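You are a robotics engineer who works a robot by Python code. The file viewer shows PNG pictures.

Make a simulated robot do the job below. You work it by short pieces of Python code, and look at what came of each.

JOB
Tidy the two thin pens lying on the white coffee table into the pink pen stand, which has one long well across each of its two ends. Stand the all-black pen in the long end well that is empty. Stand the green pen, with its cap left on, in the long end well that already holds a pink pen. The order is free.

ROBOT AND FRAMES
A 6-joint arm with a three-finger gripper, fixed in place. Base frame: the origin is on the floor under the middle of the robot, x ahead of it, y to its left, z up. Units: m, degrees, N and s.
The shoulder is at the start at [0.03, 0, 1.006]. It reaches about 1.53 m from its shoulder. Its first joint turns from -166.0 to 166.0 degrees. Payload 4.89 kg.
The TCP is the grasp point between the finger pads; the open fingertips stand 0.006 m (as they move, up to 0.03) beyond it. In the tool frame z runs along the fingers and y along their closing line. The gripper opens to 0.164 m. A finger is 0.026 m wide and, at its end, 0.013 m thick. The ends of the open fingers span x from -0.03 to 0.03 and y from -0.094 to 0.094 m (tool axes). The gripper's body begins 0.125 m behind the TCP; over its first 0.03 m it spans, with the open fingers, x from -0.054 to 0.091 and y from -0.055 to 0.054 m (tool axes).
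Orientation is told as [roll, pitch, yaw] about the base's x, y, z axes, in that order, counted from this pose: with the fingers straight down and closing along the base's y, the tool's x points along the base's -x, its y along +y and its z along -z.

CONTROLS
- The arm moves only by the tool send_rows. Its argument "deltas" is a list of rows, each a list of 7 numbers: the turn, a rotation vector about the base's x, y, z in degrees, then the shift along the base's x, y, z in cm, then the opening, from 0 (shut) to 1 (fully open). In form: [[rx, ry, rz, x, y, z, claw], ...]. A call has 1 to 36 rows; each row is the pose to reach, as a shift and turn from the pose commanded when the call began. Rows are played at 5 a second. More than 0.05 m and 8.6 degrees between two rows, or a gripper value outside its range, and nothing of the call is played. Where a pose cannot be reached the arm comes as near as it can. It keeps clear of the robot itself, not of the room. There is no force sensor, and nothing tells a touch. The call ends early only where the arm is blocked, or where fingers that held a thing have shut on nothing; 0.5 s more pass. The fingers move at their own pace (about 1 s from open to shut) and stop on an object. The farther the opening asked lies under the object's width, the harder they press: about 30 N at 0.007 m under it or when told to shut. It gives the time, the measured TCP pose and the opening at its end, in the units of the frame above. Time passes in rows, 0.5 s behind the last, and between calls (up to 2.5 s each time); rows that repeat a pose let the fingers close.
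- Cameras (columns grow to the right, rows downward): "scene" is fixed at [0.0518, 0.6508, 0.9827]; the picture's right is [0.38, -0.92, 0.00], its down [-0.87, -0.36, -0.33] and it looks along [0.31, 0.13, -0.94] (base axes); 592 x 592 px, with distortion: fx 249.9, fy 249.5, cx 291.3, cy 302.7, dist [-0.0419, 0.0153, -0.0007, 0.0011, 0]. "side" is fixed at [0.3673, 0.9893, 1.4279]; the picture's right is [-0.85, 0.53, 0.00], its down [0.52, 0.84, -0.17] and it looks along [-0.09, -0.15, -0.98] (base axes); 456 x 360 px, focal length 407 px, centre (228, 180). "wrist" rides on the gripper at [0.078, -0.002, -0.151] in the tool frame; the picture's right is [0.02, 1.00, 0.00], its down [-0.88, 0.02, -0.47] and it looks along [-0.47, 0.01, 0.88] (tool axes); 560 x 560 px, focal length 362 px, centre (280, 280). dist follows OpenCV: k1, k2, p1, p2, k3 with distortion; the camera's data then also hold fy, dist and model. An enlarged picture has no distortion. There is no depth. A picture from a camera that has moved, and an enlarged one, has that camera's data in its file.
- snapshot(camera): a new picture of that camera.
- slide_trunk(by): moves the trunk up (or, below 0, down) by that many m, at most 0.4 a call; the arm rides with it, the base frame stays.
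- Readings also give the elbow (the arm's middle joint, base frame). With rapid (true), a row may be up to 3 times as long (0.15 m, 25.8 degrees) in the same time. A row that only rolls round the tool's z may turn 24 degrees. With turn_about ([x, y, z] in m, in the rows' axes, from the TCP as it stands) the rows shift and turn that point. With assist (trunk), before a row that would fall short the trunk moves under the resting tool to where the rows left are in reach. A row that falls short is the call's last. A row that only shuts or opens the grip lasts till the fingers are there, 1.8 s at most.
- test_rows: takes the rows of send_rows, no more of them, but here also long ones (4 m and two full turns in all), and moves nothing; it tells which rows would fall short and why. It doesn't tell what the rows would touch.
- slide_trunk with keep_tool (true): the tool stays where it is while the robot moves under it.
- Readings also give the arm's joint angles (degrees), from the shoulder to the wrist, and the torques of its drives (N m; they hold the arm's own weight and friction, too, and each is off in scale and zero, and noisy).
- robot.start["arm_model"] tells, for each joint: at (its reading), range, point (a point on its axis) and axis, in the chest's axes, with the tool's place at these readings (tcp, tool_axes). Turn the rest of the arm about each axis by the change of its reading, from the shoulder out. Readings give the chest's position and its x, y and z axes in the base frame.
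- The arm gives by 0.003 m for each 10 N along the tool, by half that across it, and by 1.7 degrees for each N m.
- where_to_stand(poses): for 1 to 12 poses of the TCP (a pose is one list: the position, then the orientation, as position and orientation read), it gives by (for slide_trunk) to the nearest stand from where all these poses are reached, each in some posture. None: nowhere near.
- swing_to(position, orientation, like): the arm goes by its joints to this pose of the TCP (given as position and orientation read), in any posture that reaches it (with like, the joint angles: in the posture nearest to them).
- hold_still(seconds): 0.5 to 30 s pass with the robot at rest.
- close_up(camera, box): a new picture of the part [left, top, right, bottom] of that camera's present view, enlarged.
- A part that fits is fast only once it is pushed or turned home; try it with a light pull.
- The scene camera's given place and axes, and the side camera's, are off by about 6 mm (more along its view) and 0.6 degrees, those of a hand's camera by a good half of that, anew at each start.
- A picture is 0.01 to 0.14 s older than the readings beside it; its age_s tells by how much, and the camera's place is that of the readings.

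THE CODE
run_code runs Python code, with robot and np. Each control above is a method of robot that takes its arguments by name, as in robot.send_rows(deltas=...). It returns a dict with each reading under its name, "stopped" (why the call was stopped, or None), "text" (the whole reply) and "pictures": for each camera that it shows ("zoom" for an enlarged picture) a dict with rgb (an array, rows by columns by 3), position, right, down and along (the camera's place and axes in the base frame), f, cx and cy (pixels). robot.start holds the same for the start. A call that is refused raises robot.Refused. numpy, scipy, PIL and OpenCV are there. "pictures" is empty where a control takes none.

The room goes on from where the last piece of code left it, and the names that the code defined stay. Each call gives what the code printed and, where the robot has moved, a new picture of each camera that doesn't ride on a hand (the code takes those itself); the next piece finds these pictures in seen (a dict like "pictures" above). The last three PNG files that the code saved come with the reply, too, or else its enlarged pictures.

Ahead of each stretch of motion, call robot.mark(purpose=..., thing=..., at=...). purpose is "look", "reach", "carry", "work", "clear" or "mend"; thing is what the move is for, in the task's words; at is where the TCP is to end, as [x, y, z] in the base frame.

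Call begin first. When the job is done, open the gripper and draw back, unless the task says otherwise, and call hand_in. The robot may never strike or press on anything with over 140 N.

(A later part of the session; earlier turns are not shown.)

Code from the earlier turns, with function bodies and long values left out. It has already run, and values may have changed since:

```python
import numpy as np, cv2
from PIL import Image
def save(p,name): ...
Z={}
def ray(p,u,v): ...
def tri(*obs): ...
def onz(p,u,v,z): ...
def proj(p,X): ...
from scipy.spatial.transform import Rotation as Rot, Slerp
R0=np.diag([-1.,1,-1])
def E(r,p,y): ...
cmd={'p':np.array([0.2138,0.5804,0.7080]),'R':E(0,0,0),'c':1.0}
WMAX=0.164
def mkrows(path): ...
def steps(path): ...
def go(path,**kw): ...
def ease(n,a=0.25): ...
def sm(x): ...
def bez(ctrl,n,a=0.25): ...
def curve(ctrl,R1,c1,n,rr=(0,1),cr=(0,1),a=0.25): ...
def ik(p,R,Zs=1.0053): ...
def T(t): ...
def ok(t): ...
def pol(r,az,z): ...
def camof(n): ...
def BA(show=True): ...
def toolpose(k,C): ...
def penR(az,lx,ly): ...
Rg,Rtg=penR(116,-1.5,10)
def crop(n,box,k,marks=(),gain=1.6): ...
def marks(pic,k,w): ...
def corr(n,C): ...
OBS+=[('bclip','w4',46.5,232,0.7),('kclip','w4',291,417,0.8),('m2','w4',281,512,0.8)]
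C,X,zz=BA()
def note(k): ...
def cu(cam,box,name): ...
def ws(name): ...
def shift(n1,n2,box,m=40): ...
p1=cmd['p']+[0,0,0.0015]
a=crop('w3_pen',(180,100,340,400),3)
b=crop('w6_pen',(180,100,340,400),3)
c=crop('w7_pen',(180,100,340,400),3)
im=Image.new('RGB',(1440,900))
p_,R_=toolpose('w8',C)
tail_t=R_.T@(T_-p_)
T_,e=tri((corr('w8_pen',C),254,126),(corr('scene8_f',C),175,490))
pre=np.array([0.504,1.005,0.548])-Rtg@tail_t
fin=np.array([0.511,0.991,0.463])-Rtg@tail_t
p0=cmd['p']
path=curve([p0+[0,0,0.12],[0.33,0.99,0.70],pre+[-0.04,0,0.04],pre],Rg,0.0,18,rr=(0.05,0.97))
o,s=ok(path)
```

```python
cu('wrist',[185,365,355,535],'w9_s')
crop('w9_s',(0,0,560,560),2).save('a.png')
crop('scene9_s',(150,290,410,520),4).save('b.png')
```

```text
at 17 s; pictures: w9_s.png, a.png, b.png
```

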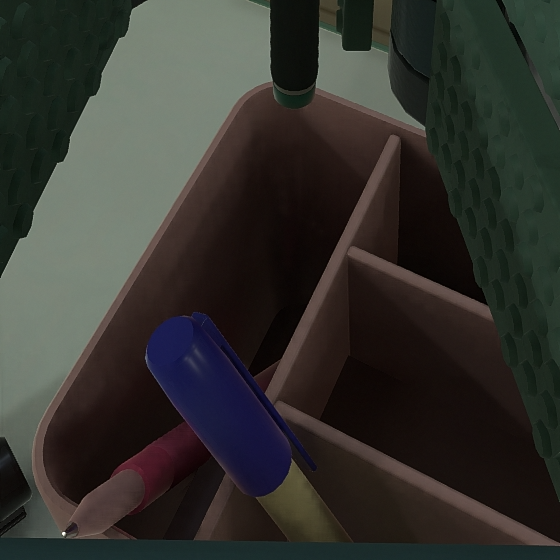

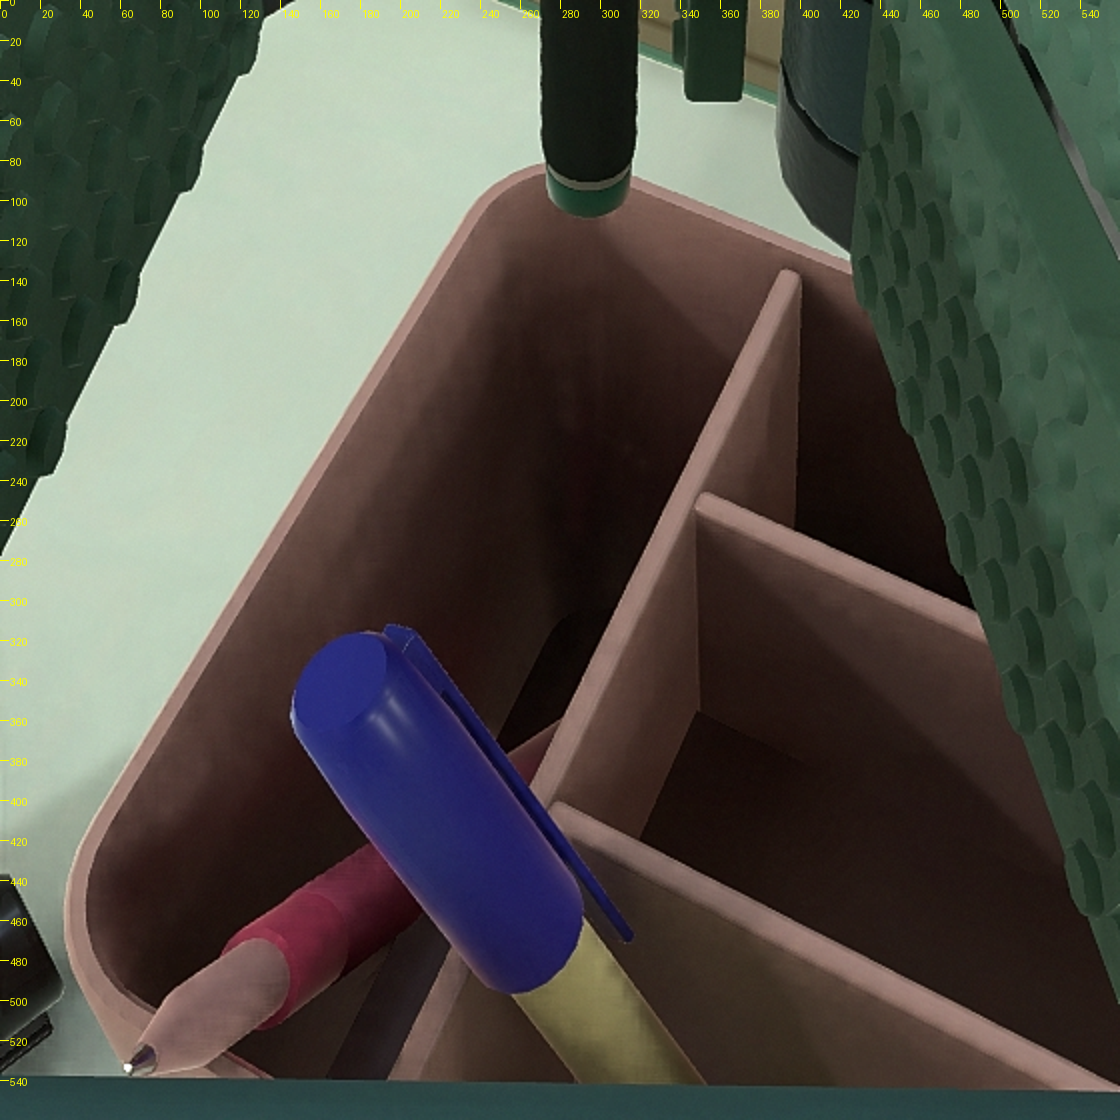

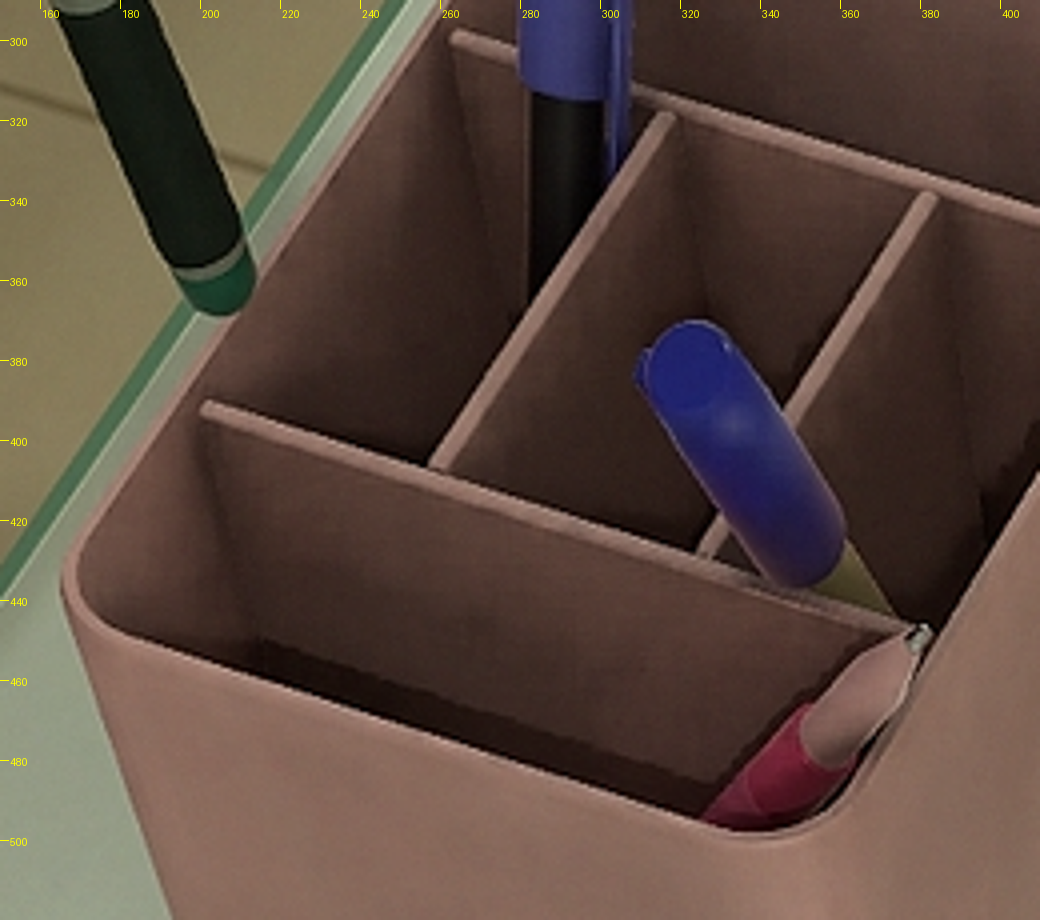

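```python
OBS+=[('div2b','w9_s',395,135,2),('div2b','scene9_s',200.5,391.5,1),('div2b','side_well',262,322,2),
('j1','w9_s',351,249,1.5),('j1','scene9_s',259.5,406,1),('j1','side_well',213,256,1.5),
('j2','w9_s',277,404,1.5),('j2','scene9_s',326,428,1),('j2','side_well',168,178,2),
('pinktip','w9_s',63,535,1.5),('pinktip','scene9_s',381,446.5,1),('pinktip','side_well',150,60,1.5),
('blue2','w9_s',170,340,1.5),('blue2','scene9_s',321.5,381,1),('blue2','side_well',166,137,1.5),
('tail9','w9_s',294.5,97,2),('tail9','scene9_s',206,362,1.5)]
C,X,zz=BA(False)
for n in('div2a','div2b','div1a','div1b','j1','j2','pinktip','blue2','tail9','b_tail','b_sh','g_cap'):print(n,X[n])
p_,R_=toolpose('w9',C);print('tool',p_,'tail_t',R_.T@(X['tail9']-p_),'axis',R_[:,0]);print(C['wrist'],zz)
cw=corr('side_well',C);c9=corr('w9_s',C)
print('pink foot',onz(cw,302,239,0.427),'div base',onz(cw,285,288,0.422))
print('pink collar',tri((cw,178,96),(c9,128,490)))
print('outer wall inner edge',[onz(c9,u,v,0.521) for u,v in[(240,112),(150,260),(55,410)]],[onz(c9,u,v,0.521) for u,v in[(330,99),(420,135)]])
```

```text
div2a [0.5175 0.9363 0.5189]
div2b [0.5183 1.0257 0.5172]
div1a [0.58   0.9355 0.5179]
div1b [0.5804 1.0254 0.5177]
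j1 [0.5206 0.9973 0.5175]
j2 [0.5204 0.9647 0.5171]
pinktip [0.5024 0.9267 0.5345]
blue2 [0.508  0.9538 0.5522]
tail9 [0.5042 1.007  0.5473]
b_tail [0.0829 1.0155 0.4217]
b_sh [0.0386 0.9198 0.421 ]
g_cap [0.1995 0.9826 0.4233]
tool [0.5107 1.0024 0.6524] tail_t [-0.1025  0.0013  0.0241] axis [-0.0267  0.1698  0.9851]
[ 0.003   0.0008  0.0018  0.0014  0.001  -0.0017] {'z164': np.float64(0.005638787515383553), 'z30': np.float64(0.02760127290175975)}
pink foot [0.5028 1.0109 0.427 ] div base [0.5188 1.0236 0.422 ]
pink collar (array([0.5029, 0.9415, 0.5158]), [np.float64(0.00045553473058035566), np.float64(0.0004555347305800876)])
outer wall inner edge [array([0.4858, 1.0142, 0.521 ]), array([0.4857, 0.9766, 0.521 ]), array([0.485 , 0.9451, 0.521 ])] [array([0.5026, 1.0256, 0.521 ]), array([0.5244, 1.0256, 0.521 ])]
at 17 s; pictures: none, as the robot has not moved
```

```python
p0=cmd['p'].copy();d=np.array([0.5118,0.997,0.461])-X['tail9'];fin=p0+d
print('blue2 in tool',R_.T@(X['blue2']-(p_+d)))
path=curve([p0+[0.001,-0.004,-0.035],fin+[0,0.003,0.025],fin],cmd['R'],0.0,8,a=0.4)
print(steps(path))
robot.mark(purpose='carry',thing='green pen',at=[float(v) for v in fin])
r=go(path);note('w10')
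ws('w10');cu('scene',[195,105,295,205],'scene10_s');cu('side',[105,245,200,340],'side10_s')
```

```text
blue2 in tool [-0.02   -0.0253 -0.0274]
(8, np.float64(0.015376272059587472), np.float64(0.0))
time: 19.4
position: [0.5171, 0.9921, 0.5647]
orientation: [-16.7, 79.8, -81.0]
gripper_width: 0.0106
joint angles: [-49.8, 81.6, 0.0, 150.6, 79.5, 66.6, 97.2]
joint torques: [-0.89, -52.53, -2.85, -27.1, 3.12, -0.5, 0.09]
elbow: [0.4085, 0.4476, 1.0894]
joints allow a turn about the tool's z of: [70.0, -270.0]
trunk travel left (down, up): [-0.053, 0.337]
chest position: [0.0005, 0.0004, 1.0053]
chest axes: [[1.0, 0.0, 0.0], [0.0, 1.0, 0.0], [0.0, 0.0, 1.0]]
stopped None cmd [0.5176 0.9922 0.5656] [-17.2968  79.8926 -81.5529]
read-cmd [-0.0005 -0.0001 -0.0009]
at 19 s; pictures: scene, side, w10.png, scene10_s.png, side10_s.png
```

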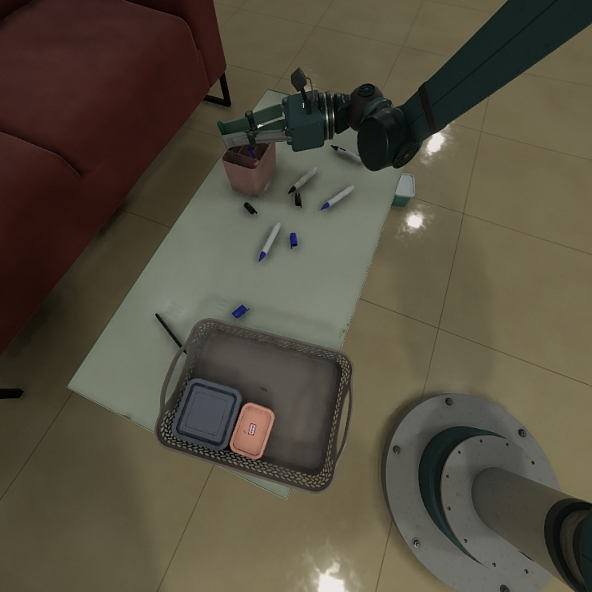

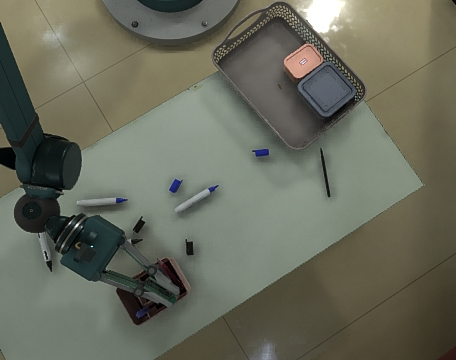

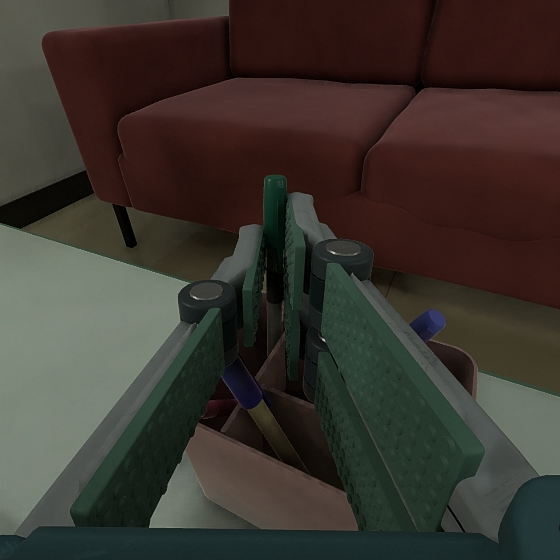

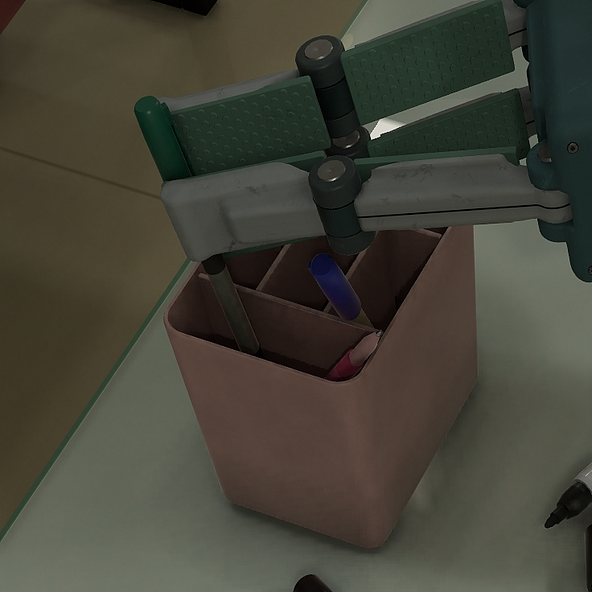

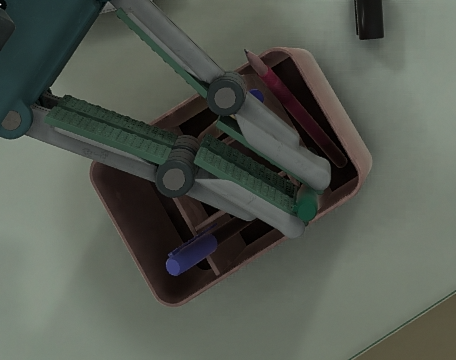

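```python
p0=cmd['p'].copy();R_=cmd['R'];co=0.024/WMAX
end=p0+[0.0,-0.02,0.06]
robot.mark(purpose='clear',thing='green pen',at=[float(v) for v in end])
cmd['c']=co
path=[(p0,R_,co)]+curve([p0+[0.002,-0.004,0.03],end],R_,co,5,a=0.4)
r=go(path);note('w11')
ws('w11');cu('wrist',[175,290,385,500],'w11_s');cu('scene',[205,110,300,205],'scene11_s');cu('side',[105,245,200,340],'side11_s')
```

```text
time: 21.5
position: [0.5183, 0.9729, 0.6259]
orientation: [-16.4, 79.8, -80.6]
gripper_width: 0.0239
joint angles: [-49.0, 75.5, 0.0, 150.9, 79.4, 67.4, 97.1]
joint torques: [-0.14, -50.81, -2.64, -26.56, 3.14, -0.43, 0.08]
elbow: [0.4079, 0.4314, 1.1542]
joints allow a turn about the tool's z of: [70.0, -270.0]
trunk travel left (down, up): [-0.053, 0.337]
chest position: [0.0005, 0.0004, 1.0052]
chest axes: [[1.0, 0.0, 0.0], [0.0, 1.0, 0.0], [0.0, 0.0, 1.0]]
stopped None cmd [0.5176 0.9722 0.6256] [-17.2968  79.8926 -81.5529]
read-cmd [0.0007 0.0007 0.0003]
at 22 s; pictures: scene, side, w11_s.png, scene11_s.png, side11_s.png
```

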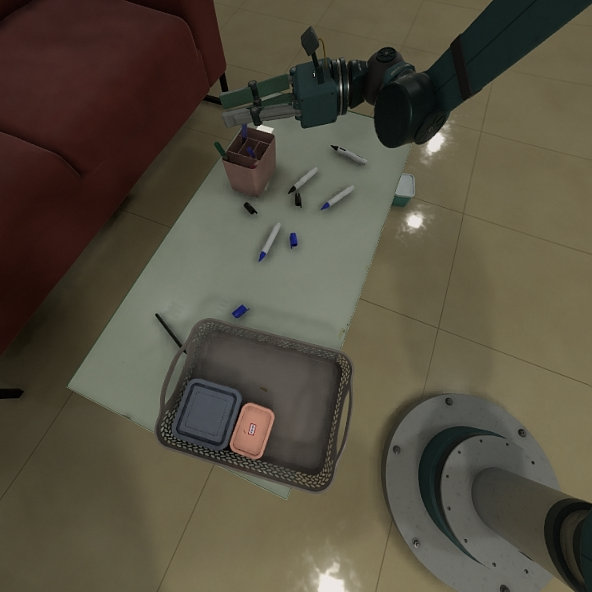

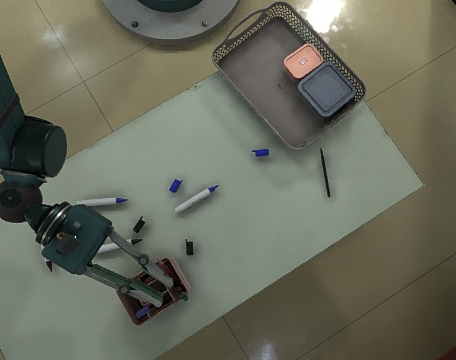

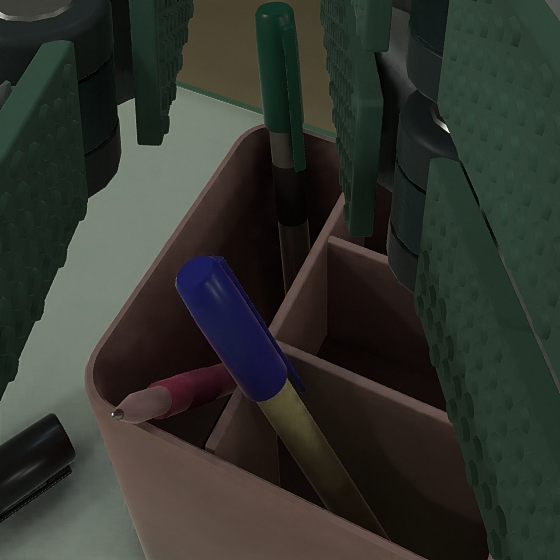

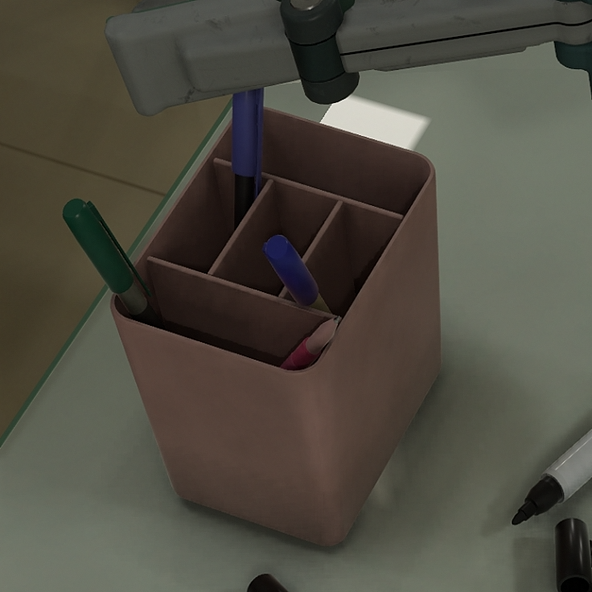

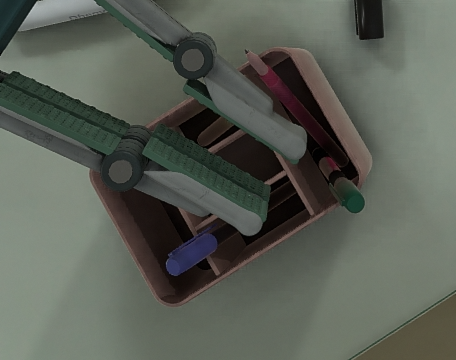

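```python
a,b,c=corr('w11_s',C),corr('scene11_s',C),corr('side11_s',C)
top,e=tri((a,274,9),(b,74,207),(c,355,205));m,e2=tri((a,283,128),(b,125,285));print(top,e,m,e2)
m2,e3=tri((a,293,220),(c,326,164));print(m2,e3)
for q in(m,m2):
    ax=(top-q)/np.linalg.norm(top-q);print('tail',top-0.1412*ax,'lean',np.degrees(np.arccos(ax[2])))
sb=corr('side_black',C);cb=corr('scene_black',C)
zb=0.4222
bt=[onz(sb,253,325,zb),onz(cb,159,142,zb)];bp=[onz(sb,203,24,zb)];bs=[onz(sb,212,78,zb),onz(cb,343,380,zb)]
print(bt,bs,bp)
b_t=np.mean(bt,0);ub=np.mean(bs,0)-b_t;print(np.linalg.norm(ub),np.linalg.norm(bp[0]-bt[0]));ub/=np.linalg.norm(ub)
yawb=np.degrees(np.arctan2(-ub[1],-ub[0]));print(yawb)
base=[([0.3,0.97,0.62],E(0,20,40),co),([0.12,0.99,0.55],E(0,0,yawb),co)]
for d in (0.018,0.022,0.026,0.030):
    B=b_t+d*ub;B[2]=0.445
    for tilt in (0,1,2):
        Rb=Rot.from_rotvec(-ub*tilt,degrees=True)*E(0,0,yawb)
        print(d,tilt,B,ik(B,Rb),ok(base+[(B,Rb,co)])[1][:110])
```

```text
[0.4895 1.031  0.5586] [np.float64(0.000778096638331506), np.float64(0.0003462062252234675), np.float64(0.0005029210496161809)] [0.495  1.0218 0.5233] [np.float64(0.00047101891460254796), np.float64(0.0004710189146022188)]
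[0.5022 1.0068 0.5018] [np.float64(0.002206342512376606), np.float64(0.002206342512376413)]
tail [0.5108 0.9958 0.4235] lean 16.926481053962764
tail [0.5181 0.9768 0.4314] lean 25.716380803985462
[array([0.0834, 1.0152, 0.4222]), array([0.0824, 1.0155, 0.4222])] [array([0.0392, 0.9197, 0.4222]), array([0.0384, 0.9194, 0.4222])] [array([0.0294, 0.8984, 0.4222])]
0.10545807226707239 0.1287203397542454
65.31533020143857
0.018 0 [0.0754 0.999  0.445 ] [-87.4  73.2 142.6   0.   90.   22.1] would fall short: row 3 (row 3: the arm would meet the robot's body; short by 0.009 m and 0.0 degrees; no clea
0.018 1 [0.0754 0.999  0.445 ] [-87.1  73.1 142.8   0.9  89.6  21.8] every row is in reach
0.018 2 [0.0754 0.999  0.445 ] [-86.8  73.  143.    1.9  89.3  21.5] every row is in reach
0.022 0 [0.0737 0.9954 0.445 ] [-87.5  73.  143.    0.   90.   22.2] would fall short: row 3 (row 3: the arm would meet the robot's body; short by 0.012 m and 0.0 degrees; no clea
0.022 1 [0.0737 0.9954 0.445 ] [-87.2  72.9 143.2   0.9  89.6  21.9] every row is in reach
0.022 2 [0.0737 0.9954 0.445 ] [-86.9  72.8 143.4   1.9  89.3  21.6] every row is in reach
0.026 0 [0.072  0.9917 0.445 ] [-87.6  72.7 143.4   0.   90.   22.3] would fall short: row 3 (row 3: the arm would meet the robot's body; short by 0.015 m and 0.0 degrees; no clea
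0.026 1 [0.072  0.9917 0.445 ] [-87.3  72.6 143.6   0.9  89.6  22. ] would fall short: row 3 (row 3: the arm would meet the robot's body; short by 0.004 m and 0.0 degrees; no clea
0.026 2 [0.072  0.9917 0.445 ] [-87.   72.5 143.8   1.9  89.3  21.7] every row is in reach
0.03 0 [0.0703 0.9881 0.445 ] [-87.7  72.5 143.8   0.   90.   22.3] would fall short: row 3 (row 3: the arm would meet the robot's body; short by 0.019 m and 0.0 degrees; no clea
0.03 1 [0.0703 0.9881 0.445 ] [-87.4  72.4 144.    0.9  89.6  22.1] would fall short: row 3 (row 3: the arm would meet the robot's body; short by 0.007 m and 0.0 degrees; no clea
0.03 2 [0.0703 0.9881 0.445 ] [-87.1  72.3 144.2   1.9  89.3  21.8] every row is in reach
at 22 s; pictures: scene, side
```

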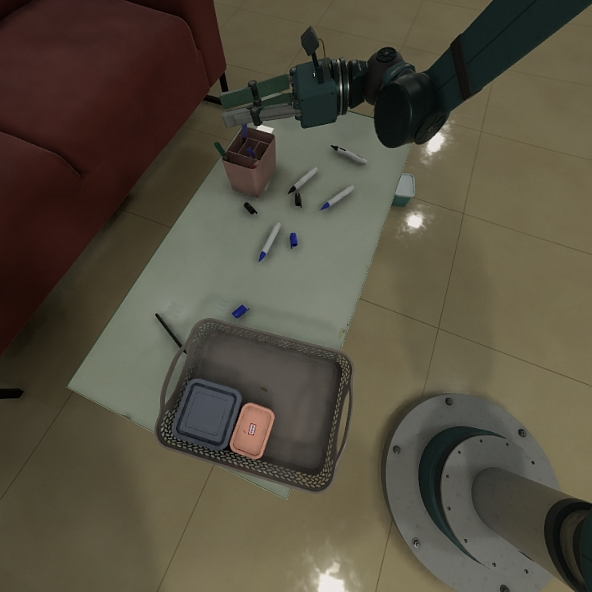

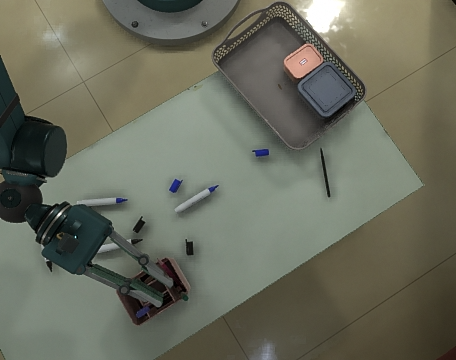

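```python
cu('scene',[215,10,385,180],'scene11_g');cu('side',[20,190,170,308],'side11_g')
p_,R_=toolpose('w11',C)
for n in('scene11_g','side11_g'):
    c=corr(n,C);M_=[proj(c,p_+R_@[x,y,z]) for x in(0.078,0.09,0.10,0.11,0.12) for y in (-0.021,0.021) for z in(-0.16,)]+[proj(c,p_+R_@[0.013,y,z]) for y in(-0.03,-0.04,-0.05) for z in (0,-0.03,-0.06,-0.09,-0.125)]
    h,w=Z[n]['rgb'].shape[:2];crop(n,(0,0,w,h),2,M_,1.8).save(n+'_m.png')
```

```text
at 22 s; pictures: side11_g.png, scene11_g_m.png, side11_g_m.png
```

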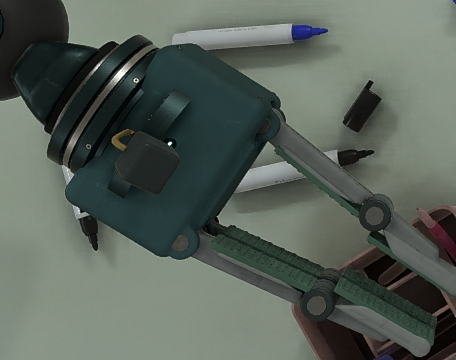

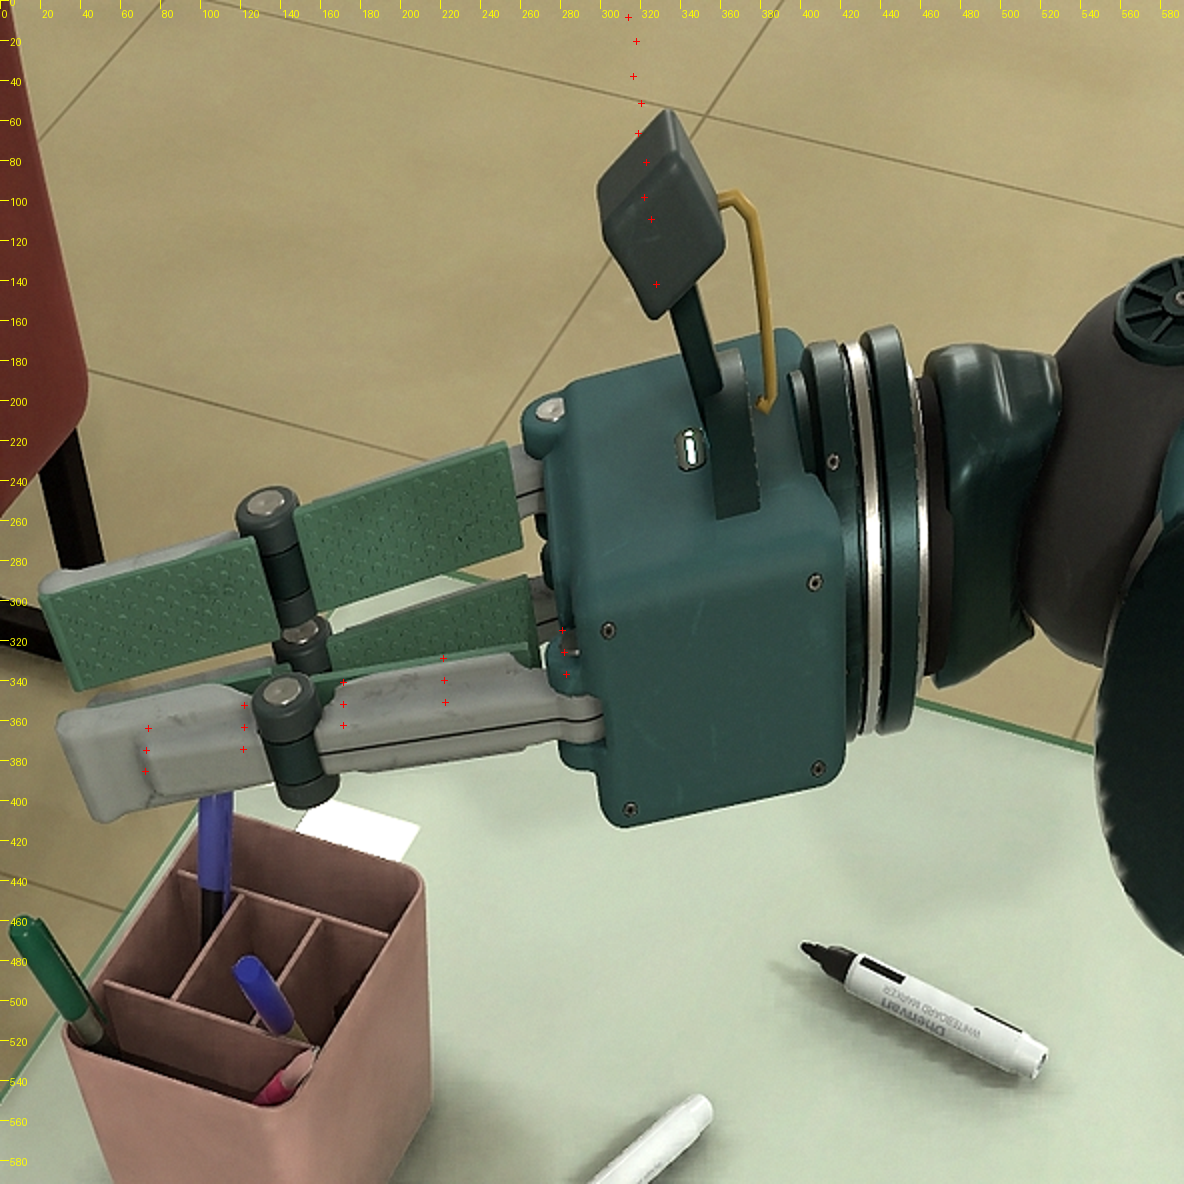

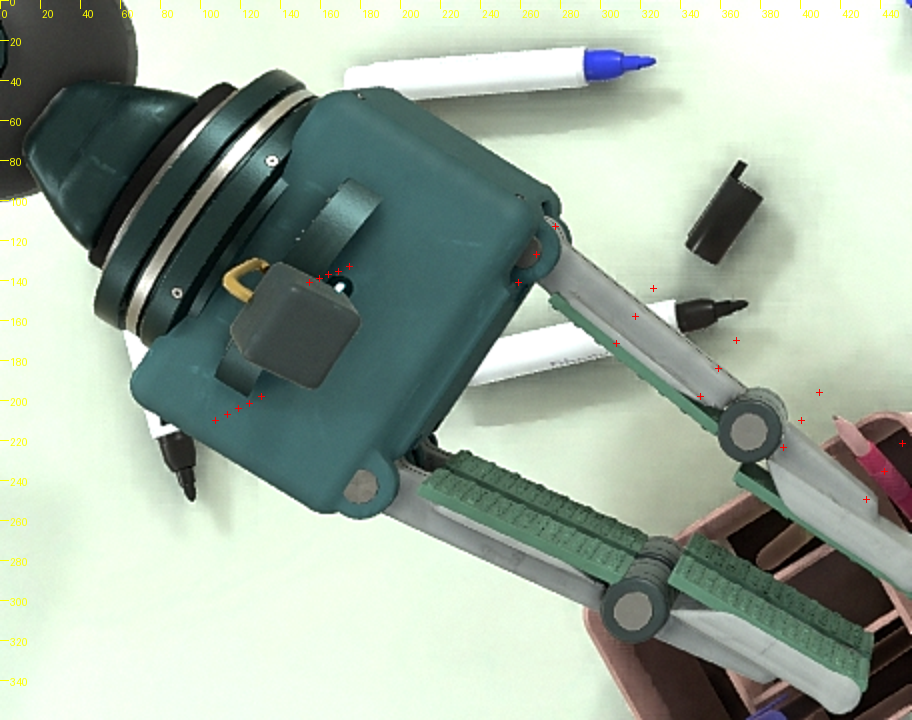

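```python
B=b_t+0.024*ub;B[2]=0.457
Rb=Rot.from_rotvec(-ub*1.6,degrees=True)*E(0,0,yawb)
p0=cmd['p']
path=curve([[0.33,0.97,0.645],[B[0]+0.02,B[1],0.62],B+[0.001,0,0.06],B],Rb,0.024/WMAX,22,rr=(0,0.92),a=0.22)
print(steps(path))
for p,R,c in path:
    Rt=R.as_matrix()@R0;print(p,'wrist',p-0.297*Rt[:,2],'cam',p+Rt@[0.09,0,-0.16],ik(p,R))
print(ok(path))
def penRd(az,lx,ly):
    _,Rt=penR(az,lx,ly);Rt=Rt@np.diag([-1.,-1,1]);return Rot.from_matrix(Rt@R0.T),Rt
tip_t=np.array([0.105,0,0.0245])
for az in(80,85,90):
    Rk,Rtk=penRd(az,3,-2.5);pf=np.array([0.597,0.957,0.454])-Rtk@tip_t
    sl=Slerp([0,1],Rot.concatenate([Rb,Rk]))
    t=path[3::3]+[(B+[0,0,0.1],Rb,0.)]+[(B+[0,0,0.2]+(pf+[0,0,0.1]-B-[0,0,0.2])*s,sl(s),0.) for s in np.linspace(0.1,1,10)]+[(pf,Rk,0.)]
    print(az,pf,ik(pf,Rk),'cam',pf+Rtk@[0.097,0,-0.165],ok(t)[1][:200])
```

```text
(22, np.float64(0.028595822979142226), np.float64(8.638720552968268))
[0.5129 0.9721 0.626 ] wrist [0.645  0.7111 0.6777] cam [0.5801 0.847  0.7424] [-49.1  75.3 150.8  79.2  68.1  96.3]
[0.4996 0.972  0.6273] wrist [0.6419 0.7177 0.6845] cam [0.5675 0.85   0.7464] [-49.5  74.9 150.3  78.2  70.1  93.8]
[0.479  0.9721 0.6288] wrist [0.6361 0.7291 0.6958] cam [0.5474 0.8548 0.7524] [-50.3  74.2 149.5  76.4  73.1  90.1]
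[0.4532 0.9724 0.6301] wrist [0.6265 0.7452 0.711 ] cam [0.5213 0.8612 0.7593] [-51.3  73.2 148.4  73.7  76.6  85.4]
[0.4249 0.973  0.6309] wrist [0.6128 0.7649 0.7287] cam [0.4914 0.8684 0.7662] [-52.7  72.1 147.   70.5  80.   80.2]
[0.3963 0.9739 0.6308] wrist [0.5951 0.7866 0.7474] cam [0.4598 0.8757 0.7723] [-54.3  70.9 145.7  66.7  83.   74.9]
[0.3678 0.975  0.6298] wrist [0.5731 0.8093 0.7662] cam [0.427  0.8827 0.7771] [-56.1  69.7 144.4  62.6  85.5  69.7]
[0.3392 0.9762 0.628 ] wrist [0.5467 0.8326 0.7847] cam [0.393  0.8894 0.7806] [-58.2  68.5 143.1  58.1  87.6  64.6]
[0.3108 0.9776 0.6252] wrist [0.5158 0.8559 0.8023] cam [0.358  0.8955 0.7824] [-60.4  67.4 142.   53.4  89.1  59.5]
[0.2825 0.9792 0.6212] wrist [0.4806 0.8787 0.8184] cam [0.3222 0.901  0.7825] [-62.8  66.3 141.   48.4  90.2  54.7]
[0.2545 0.9809 0.6161] wrist [0.4413 0.9005 0.8325] cam [0.2859 0.9057 0.7806] [-65.4  65.4 140.1  43.2  90.9  50.1]
[0.2267 0.9826 0.6094] wrist [0.3983 0.9208 0.8439] cam [0.2494 0.9095 0.7763] [-68.2  64.6 139.4  37.9  91.2  45.7]
[0.1994 0.9845 0.6011] wrist [0.352  0.9392 0.8519] cam [0.2129 0.9124 0.7694] [-71.1  64.1 138.9  32.4  91.3  41.5]
[0.1729 0.9863 0.5907] wrist [0.3031 0.9553 0.8558] cam [0.177  0.9143 0.7595] [-74.   63.8 138.6  26.8  91.2  37.5]
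[0.1474 0.9882 0.5778] wrist [0.2527 0.9687 0.8549] cam [0.1423 0.9151 0.7462] [-77.1  63.9 138.7  21.1  90.9  33.8]
[0.1238 0.9899 0.5619] wrist [0.2021 0.9789 0.8481] cam [0.1097 0.9149 0.7288] [-80.   64.4 139.   15.4  90.5  30.2]
[0.1031 0.9915 0.5422] wrist [0.1551 0.9856 0.8346] cam [0.0812 0.9138 0.7071] [-82.8  65.5 139.6  10.2  90.1  27. ]
[0.0871 0.9927 0.519 ] wrist [0.117  0.9889 0.8144] cam [0.0592 0.9122 0.6816] [-85.   67.  140.6   5.8  89.8  24.4]
[0.0777 0.9933 0.495 ] wrist [0.0923 0.99   0.7916] cam [0.0459 0.9107 0.6559] [-86.4  68.7 141.6   2.8  89.5  22.6]
[0.0739 0.9935 0.4748] wrist [0.0817 0.9901 0.7717] cam [0.0404 0.9099 0.6348] [-87.   70.3 142.4   1.5  89.4  21.7]
[0.073  0.9936 0.4615] wrist [0.0805 0.9901 0.7584] cam [0.0394 0.9099 0.6215] [-87.1  71.3 142.9   1.5  89.4  21.8]
[0.0728 0.9936 0.457 ] wrist [0.0804 0.9901 0.7539] cam [0.0393 0.9099 0.6169] [-87.1  71.7 143.1   1.5  89.4  21.8]
(True, 'every row is in reach')
80 [0.5982 0.9283 0.5579] [-50.9  82.9 166.1  94.   29.2 -90.1] cam [0.5645 0.7701 0.4556] every row is in reach
85 [0.6004 0.928  0.5578] [-49.3  83.4 164.6  93.8  35.8 -89.9] cam [0.5809 0.768  0.4546] every row is in reach
90 [0.6025 0.9279 0.5577] [-47.8  84.  162.7  93.7  42.3 -89.8] cam [0.5974 0.7673 0.4537] every row is in reach
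at 22 s; pictures: scene, side
```

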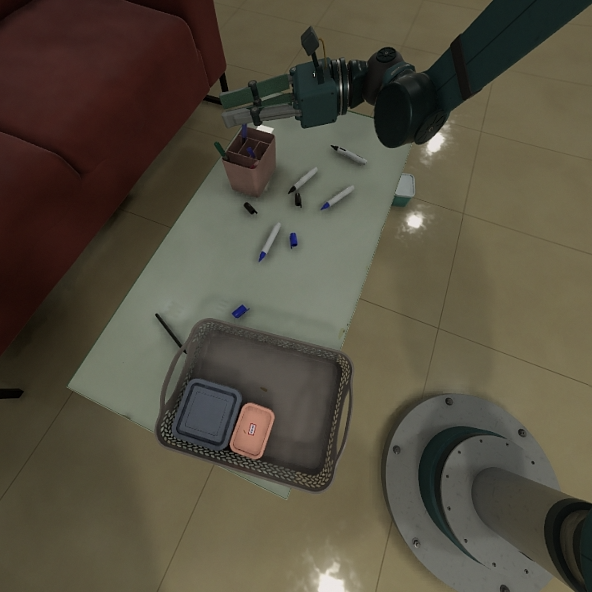

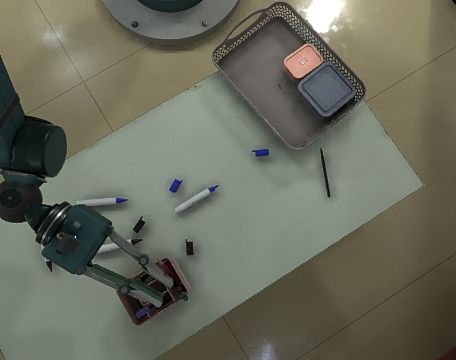

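```python
path=curve([[0.33,0.97,0.645],[B[0]+0.02,B[1],0.62],B+[0.001,0,0.06],B],Rb,0.024/WMAX,23,rr=(0,0.92),a=0.22)
print(steps(path))
robot.mark(purpose='reach',thing='all-black pen',at=[float(B[0]),float(B[1]),0.445])
r=go(path);note('w12')
ws('w12');cu('wrist',[150,50,410,310],'w12_pen');cu('scene',[125,285,205,365],'scene12_f')
```

```text
(23, np.float64(0.027352556954509343), np.float64(8.263124007187043))
time: 26.5
position: [0.0747, 0.9943, 0.4546]
orientation: [1.5, -0.2, 65.3]
gripper_width: 0.0239
joint angles: [-87.0, 71.9, 0.0, 143.1, 1.3, 89.3, 21.9]
joint torques: [-0.25, -52.49, -2.89, -29.3, 0.09, -0.3, 0.13]
elbow: [0.056, 0.562, 1.191]
joints allow a turn about the tool's z of: [150.0, -190.0]
trunk travel left (down, up): [-0.053, 0.337]
chest position: [0.0005, 0.0005, 1.0053]
chest axes: [[1.0, 0.0001, 0.0], [-0.0001, 1.0, -0.0001], [0.0, 0.0001, 1.0]]
stopped None cmd [0.0728 0.9936 0.457 ] [ 1.6     0.     65.3153]
read-cmd [ 0.0019  0.0007 -0.0024]
at 27 s; pictures: scene, side, w12.png, w12_pen.png, scene12_f.png
```

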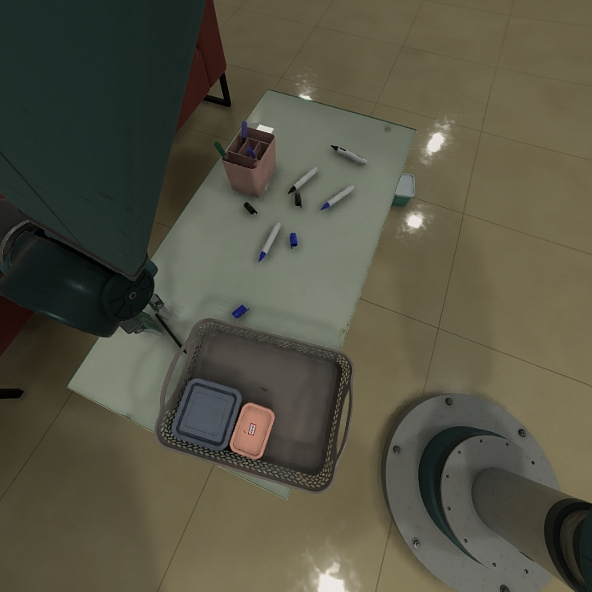

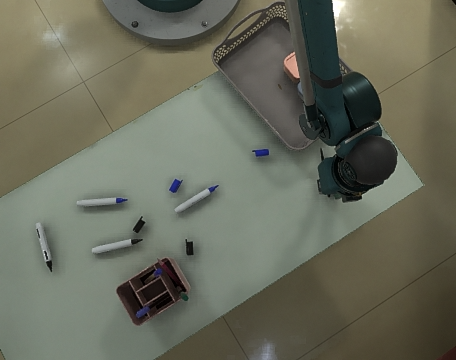

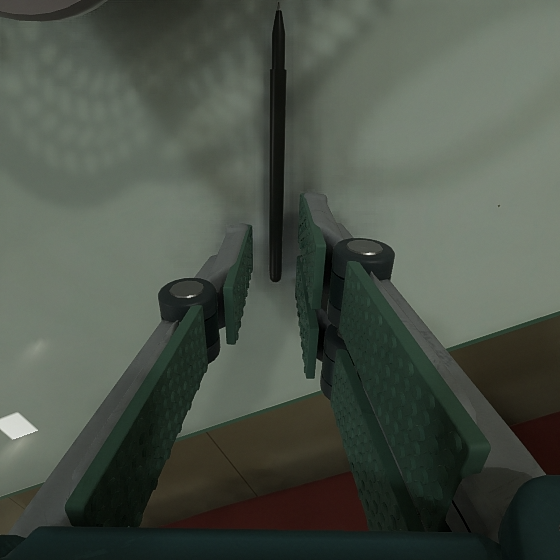

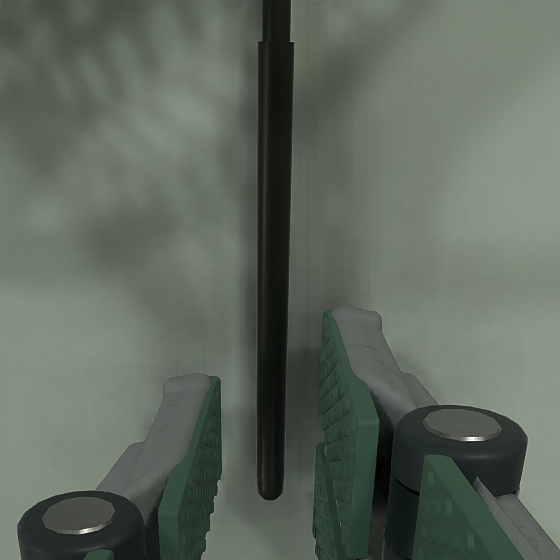

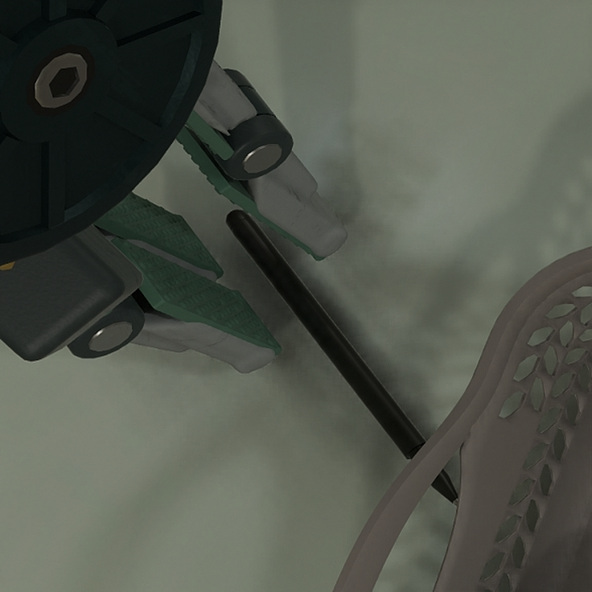

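```python
p0=cmd['p'].copy();R_=cmd['R'];p1=p0+[0,0,-0.0108]
path=[(p0+(p1-p0)*0.4,R_,0.018/WMAX),(p0+(p1-p0)*0.8,R_,0.018/WMAX),(p1,R_,0.018/WMAX),(p1,R_,0.0),(p1,R_,0.0)]
r=go(path);note('w13')
ws('w13');cu('wrist',[200,160,350,310],'w13_pen');cu('scene',[125,285,205,365],'scene13_f')
```

```text
time: 27.9
position: [0.0737, 0.9933, 0.4463]
orientation: [1.5, -0.3, 65.3]
gripper_width: 0.0076
joint angles: [-87.1, 72.6, 0.0, 143.5, 1.3, 89.3, 21.9]
joint torques: [-0.17, -51.34, -2.8, -28.18, -0.05, -0.37, 0.12]
elbow: [0.0585, 0.5652, 1.1861]
joints allow a turn about the tool's z of: [150.0, -190.0]
trunk travel left (down, up): [-0.053, 0.337]
chest position: [0.0005, 0.0004, 1.0053]
chest axes: [[1.0, 0.0, 0.0], [0.0, 1.0, 0.0], [0.0, 0.0, 1.0]]
stopped None cmd [0.0728 0.9936 0.4462] [ 1.6     0.     65.3153]
read-cmd [ 0.0009 -0.0003  0.0001]
at 28 s; pictures: scene, side, w13.png, w13_pen.png, scene13_f.png
```

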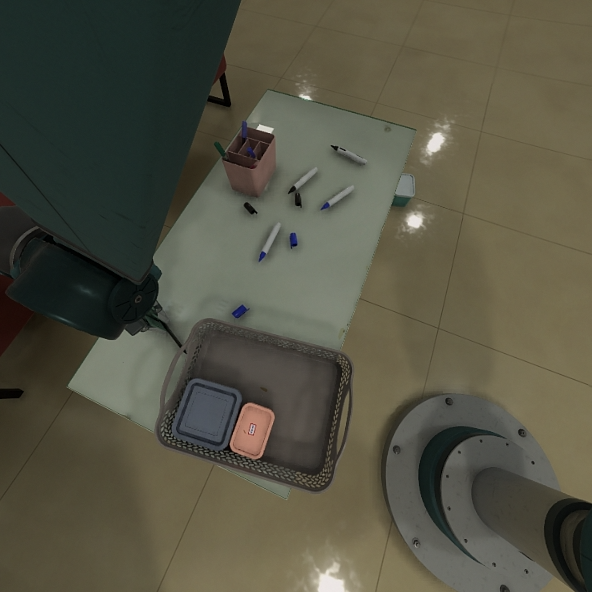

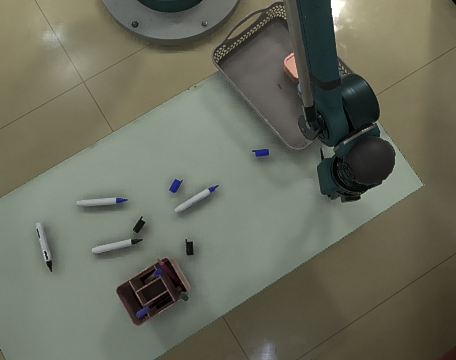

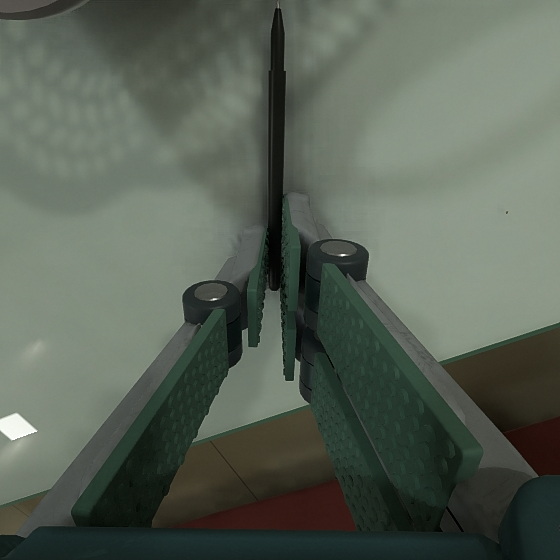

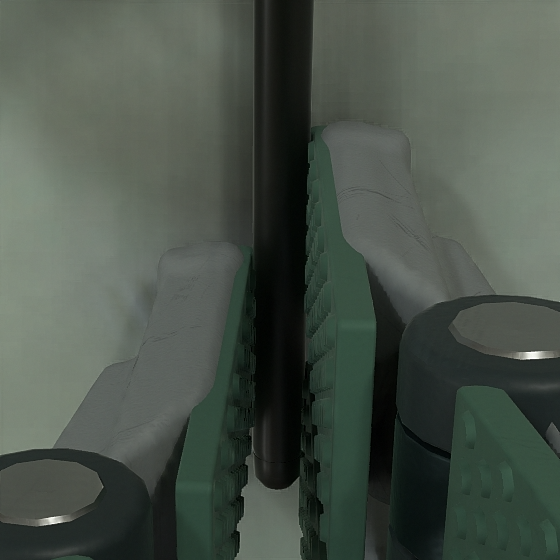

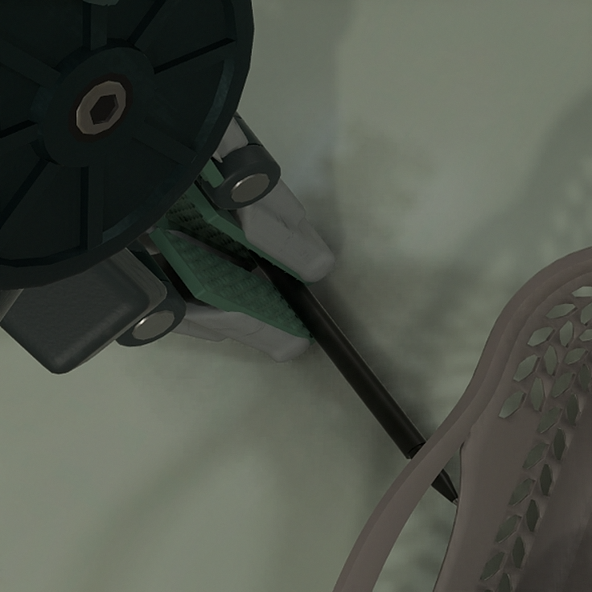

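```python
p0=cmd['p'].copy();R_=cmd['R']
robot.mark(purpose='carry',thing='all-black pen',at=[0.6,0.928,0.56])
r=go([(p0+d,R_,0.0) for d in ([0,0,0.003],[0,0,0.009],[0.001,0.002,0.018],[0.003,0.005,0.028],[0.005,0.008,0.035])]);note('w14')
ws('w14');cu('wrist',[130,0,430,300],'w14_pen');cu('scene',[120,280,200,360],'scene14_f')
```

```text
time: 29.4
position: [0.0786, 1.0025, 0.4803]
orientation: [1.5, -0.2, 65.3]
gripper_width: 0.0076
joint angles: [-86.8, 70.4, 0.0, 141.4, 1.3, 89.3, 21.6]
joint torques: [-0.99, -51.94, -3.14, -29.81, -0.12, -0.45, 0.16]
elbow: [0.0641, 0.5562, 1.2044]
joints allow a turn about the tool's z of: [150.0, -190.0]
trunk travel left (down, up): [-0.053, 0.337]
chest position: [0.0005, 0.0004, 1.0052]
chest axes: [[1.0, 0.0, 0.0], [0.0, 1.0, 0.0], [0.0, 0.0, 1.0]]
stopped None cmd [0.0778 1.0016 0.4812] [ 1.6     0.     65.3153]
read-cmd [ 0.0008  0.0009 -0.0009]
at 29 s; pictures: scene, side, w14.png, w14_pen.png, scene14_f.png
```

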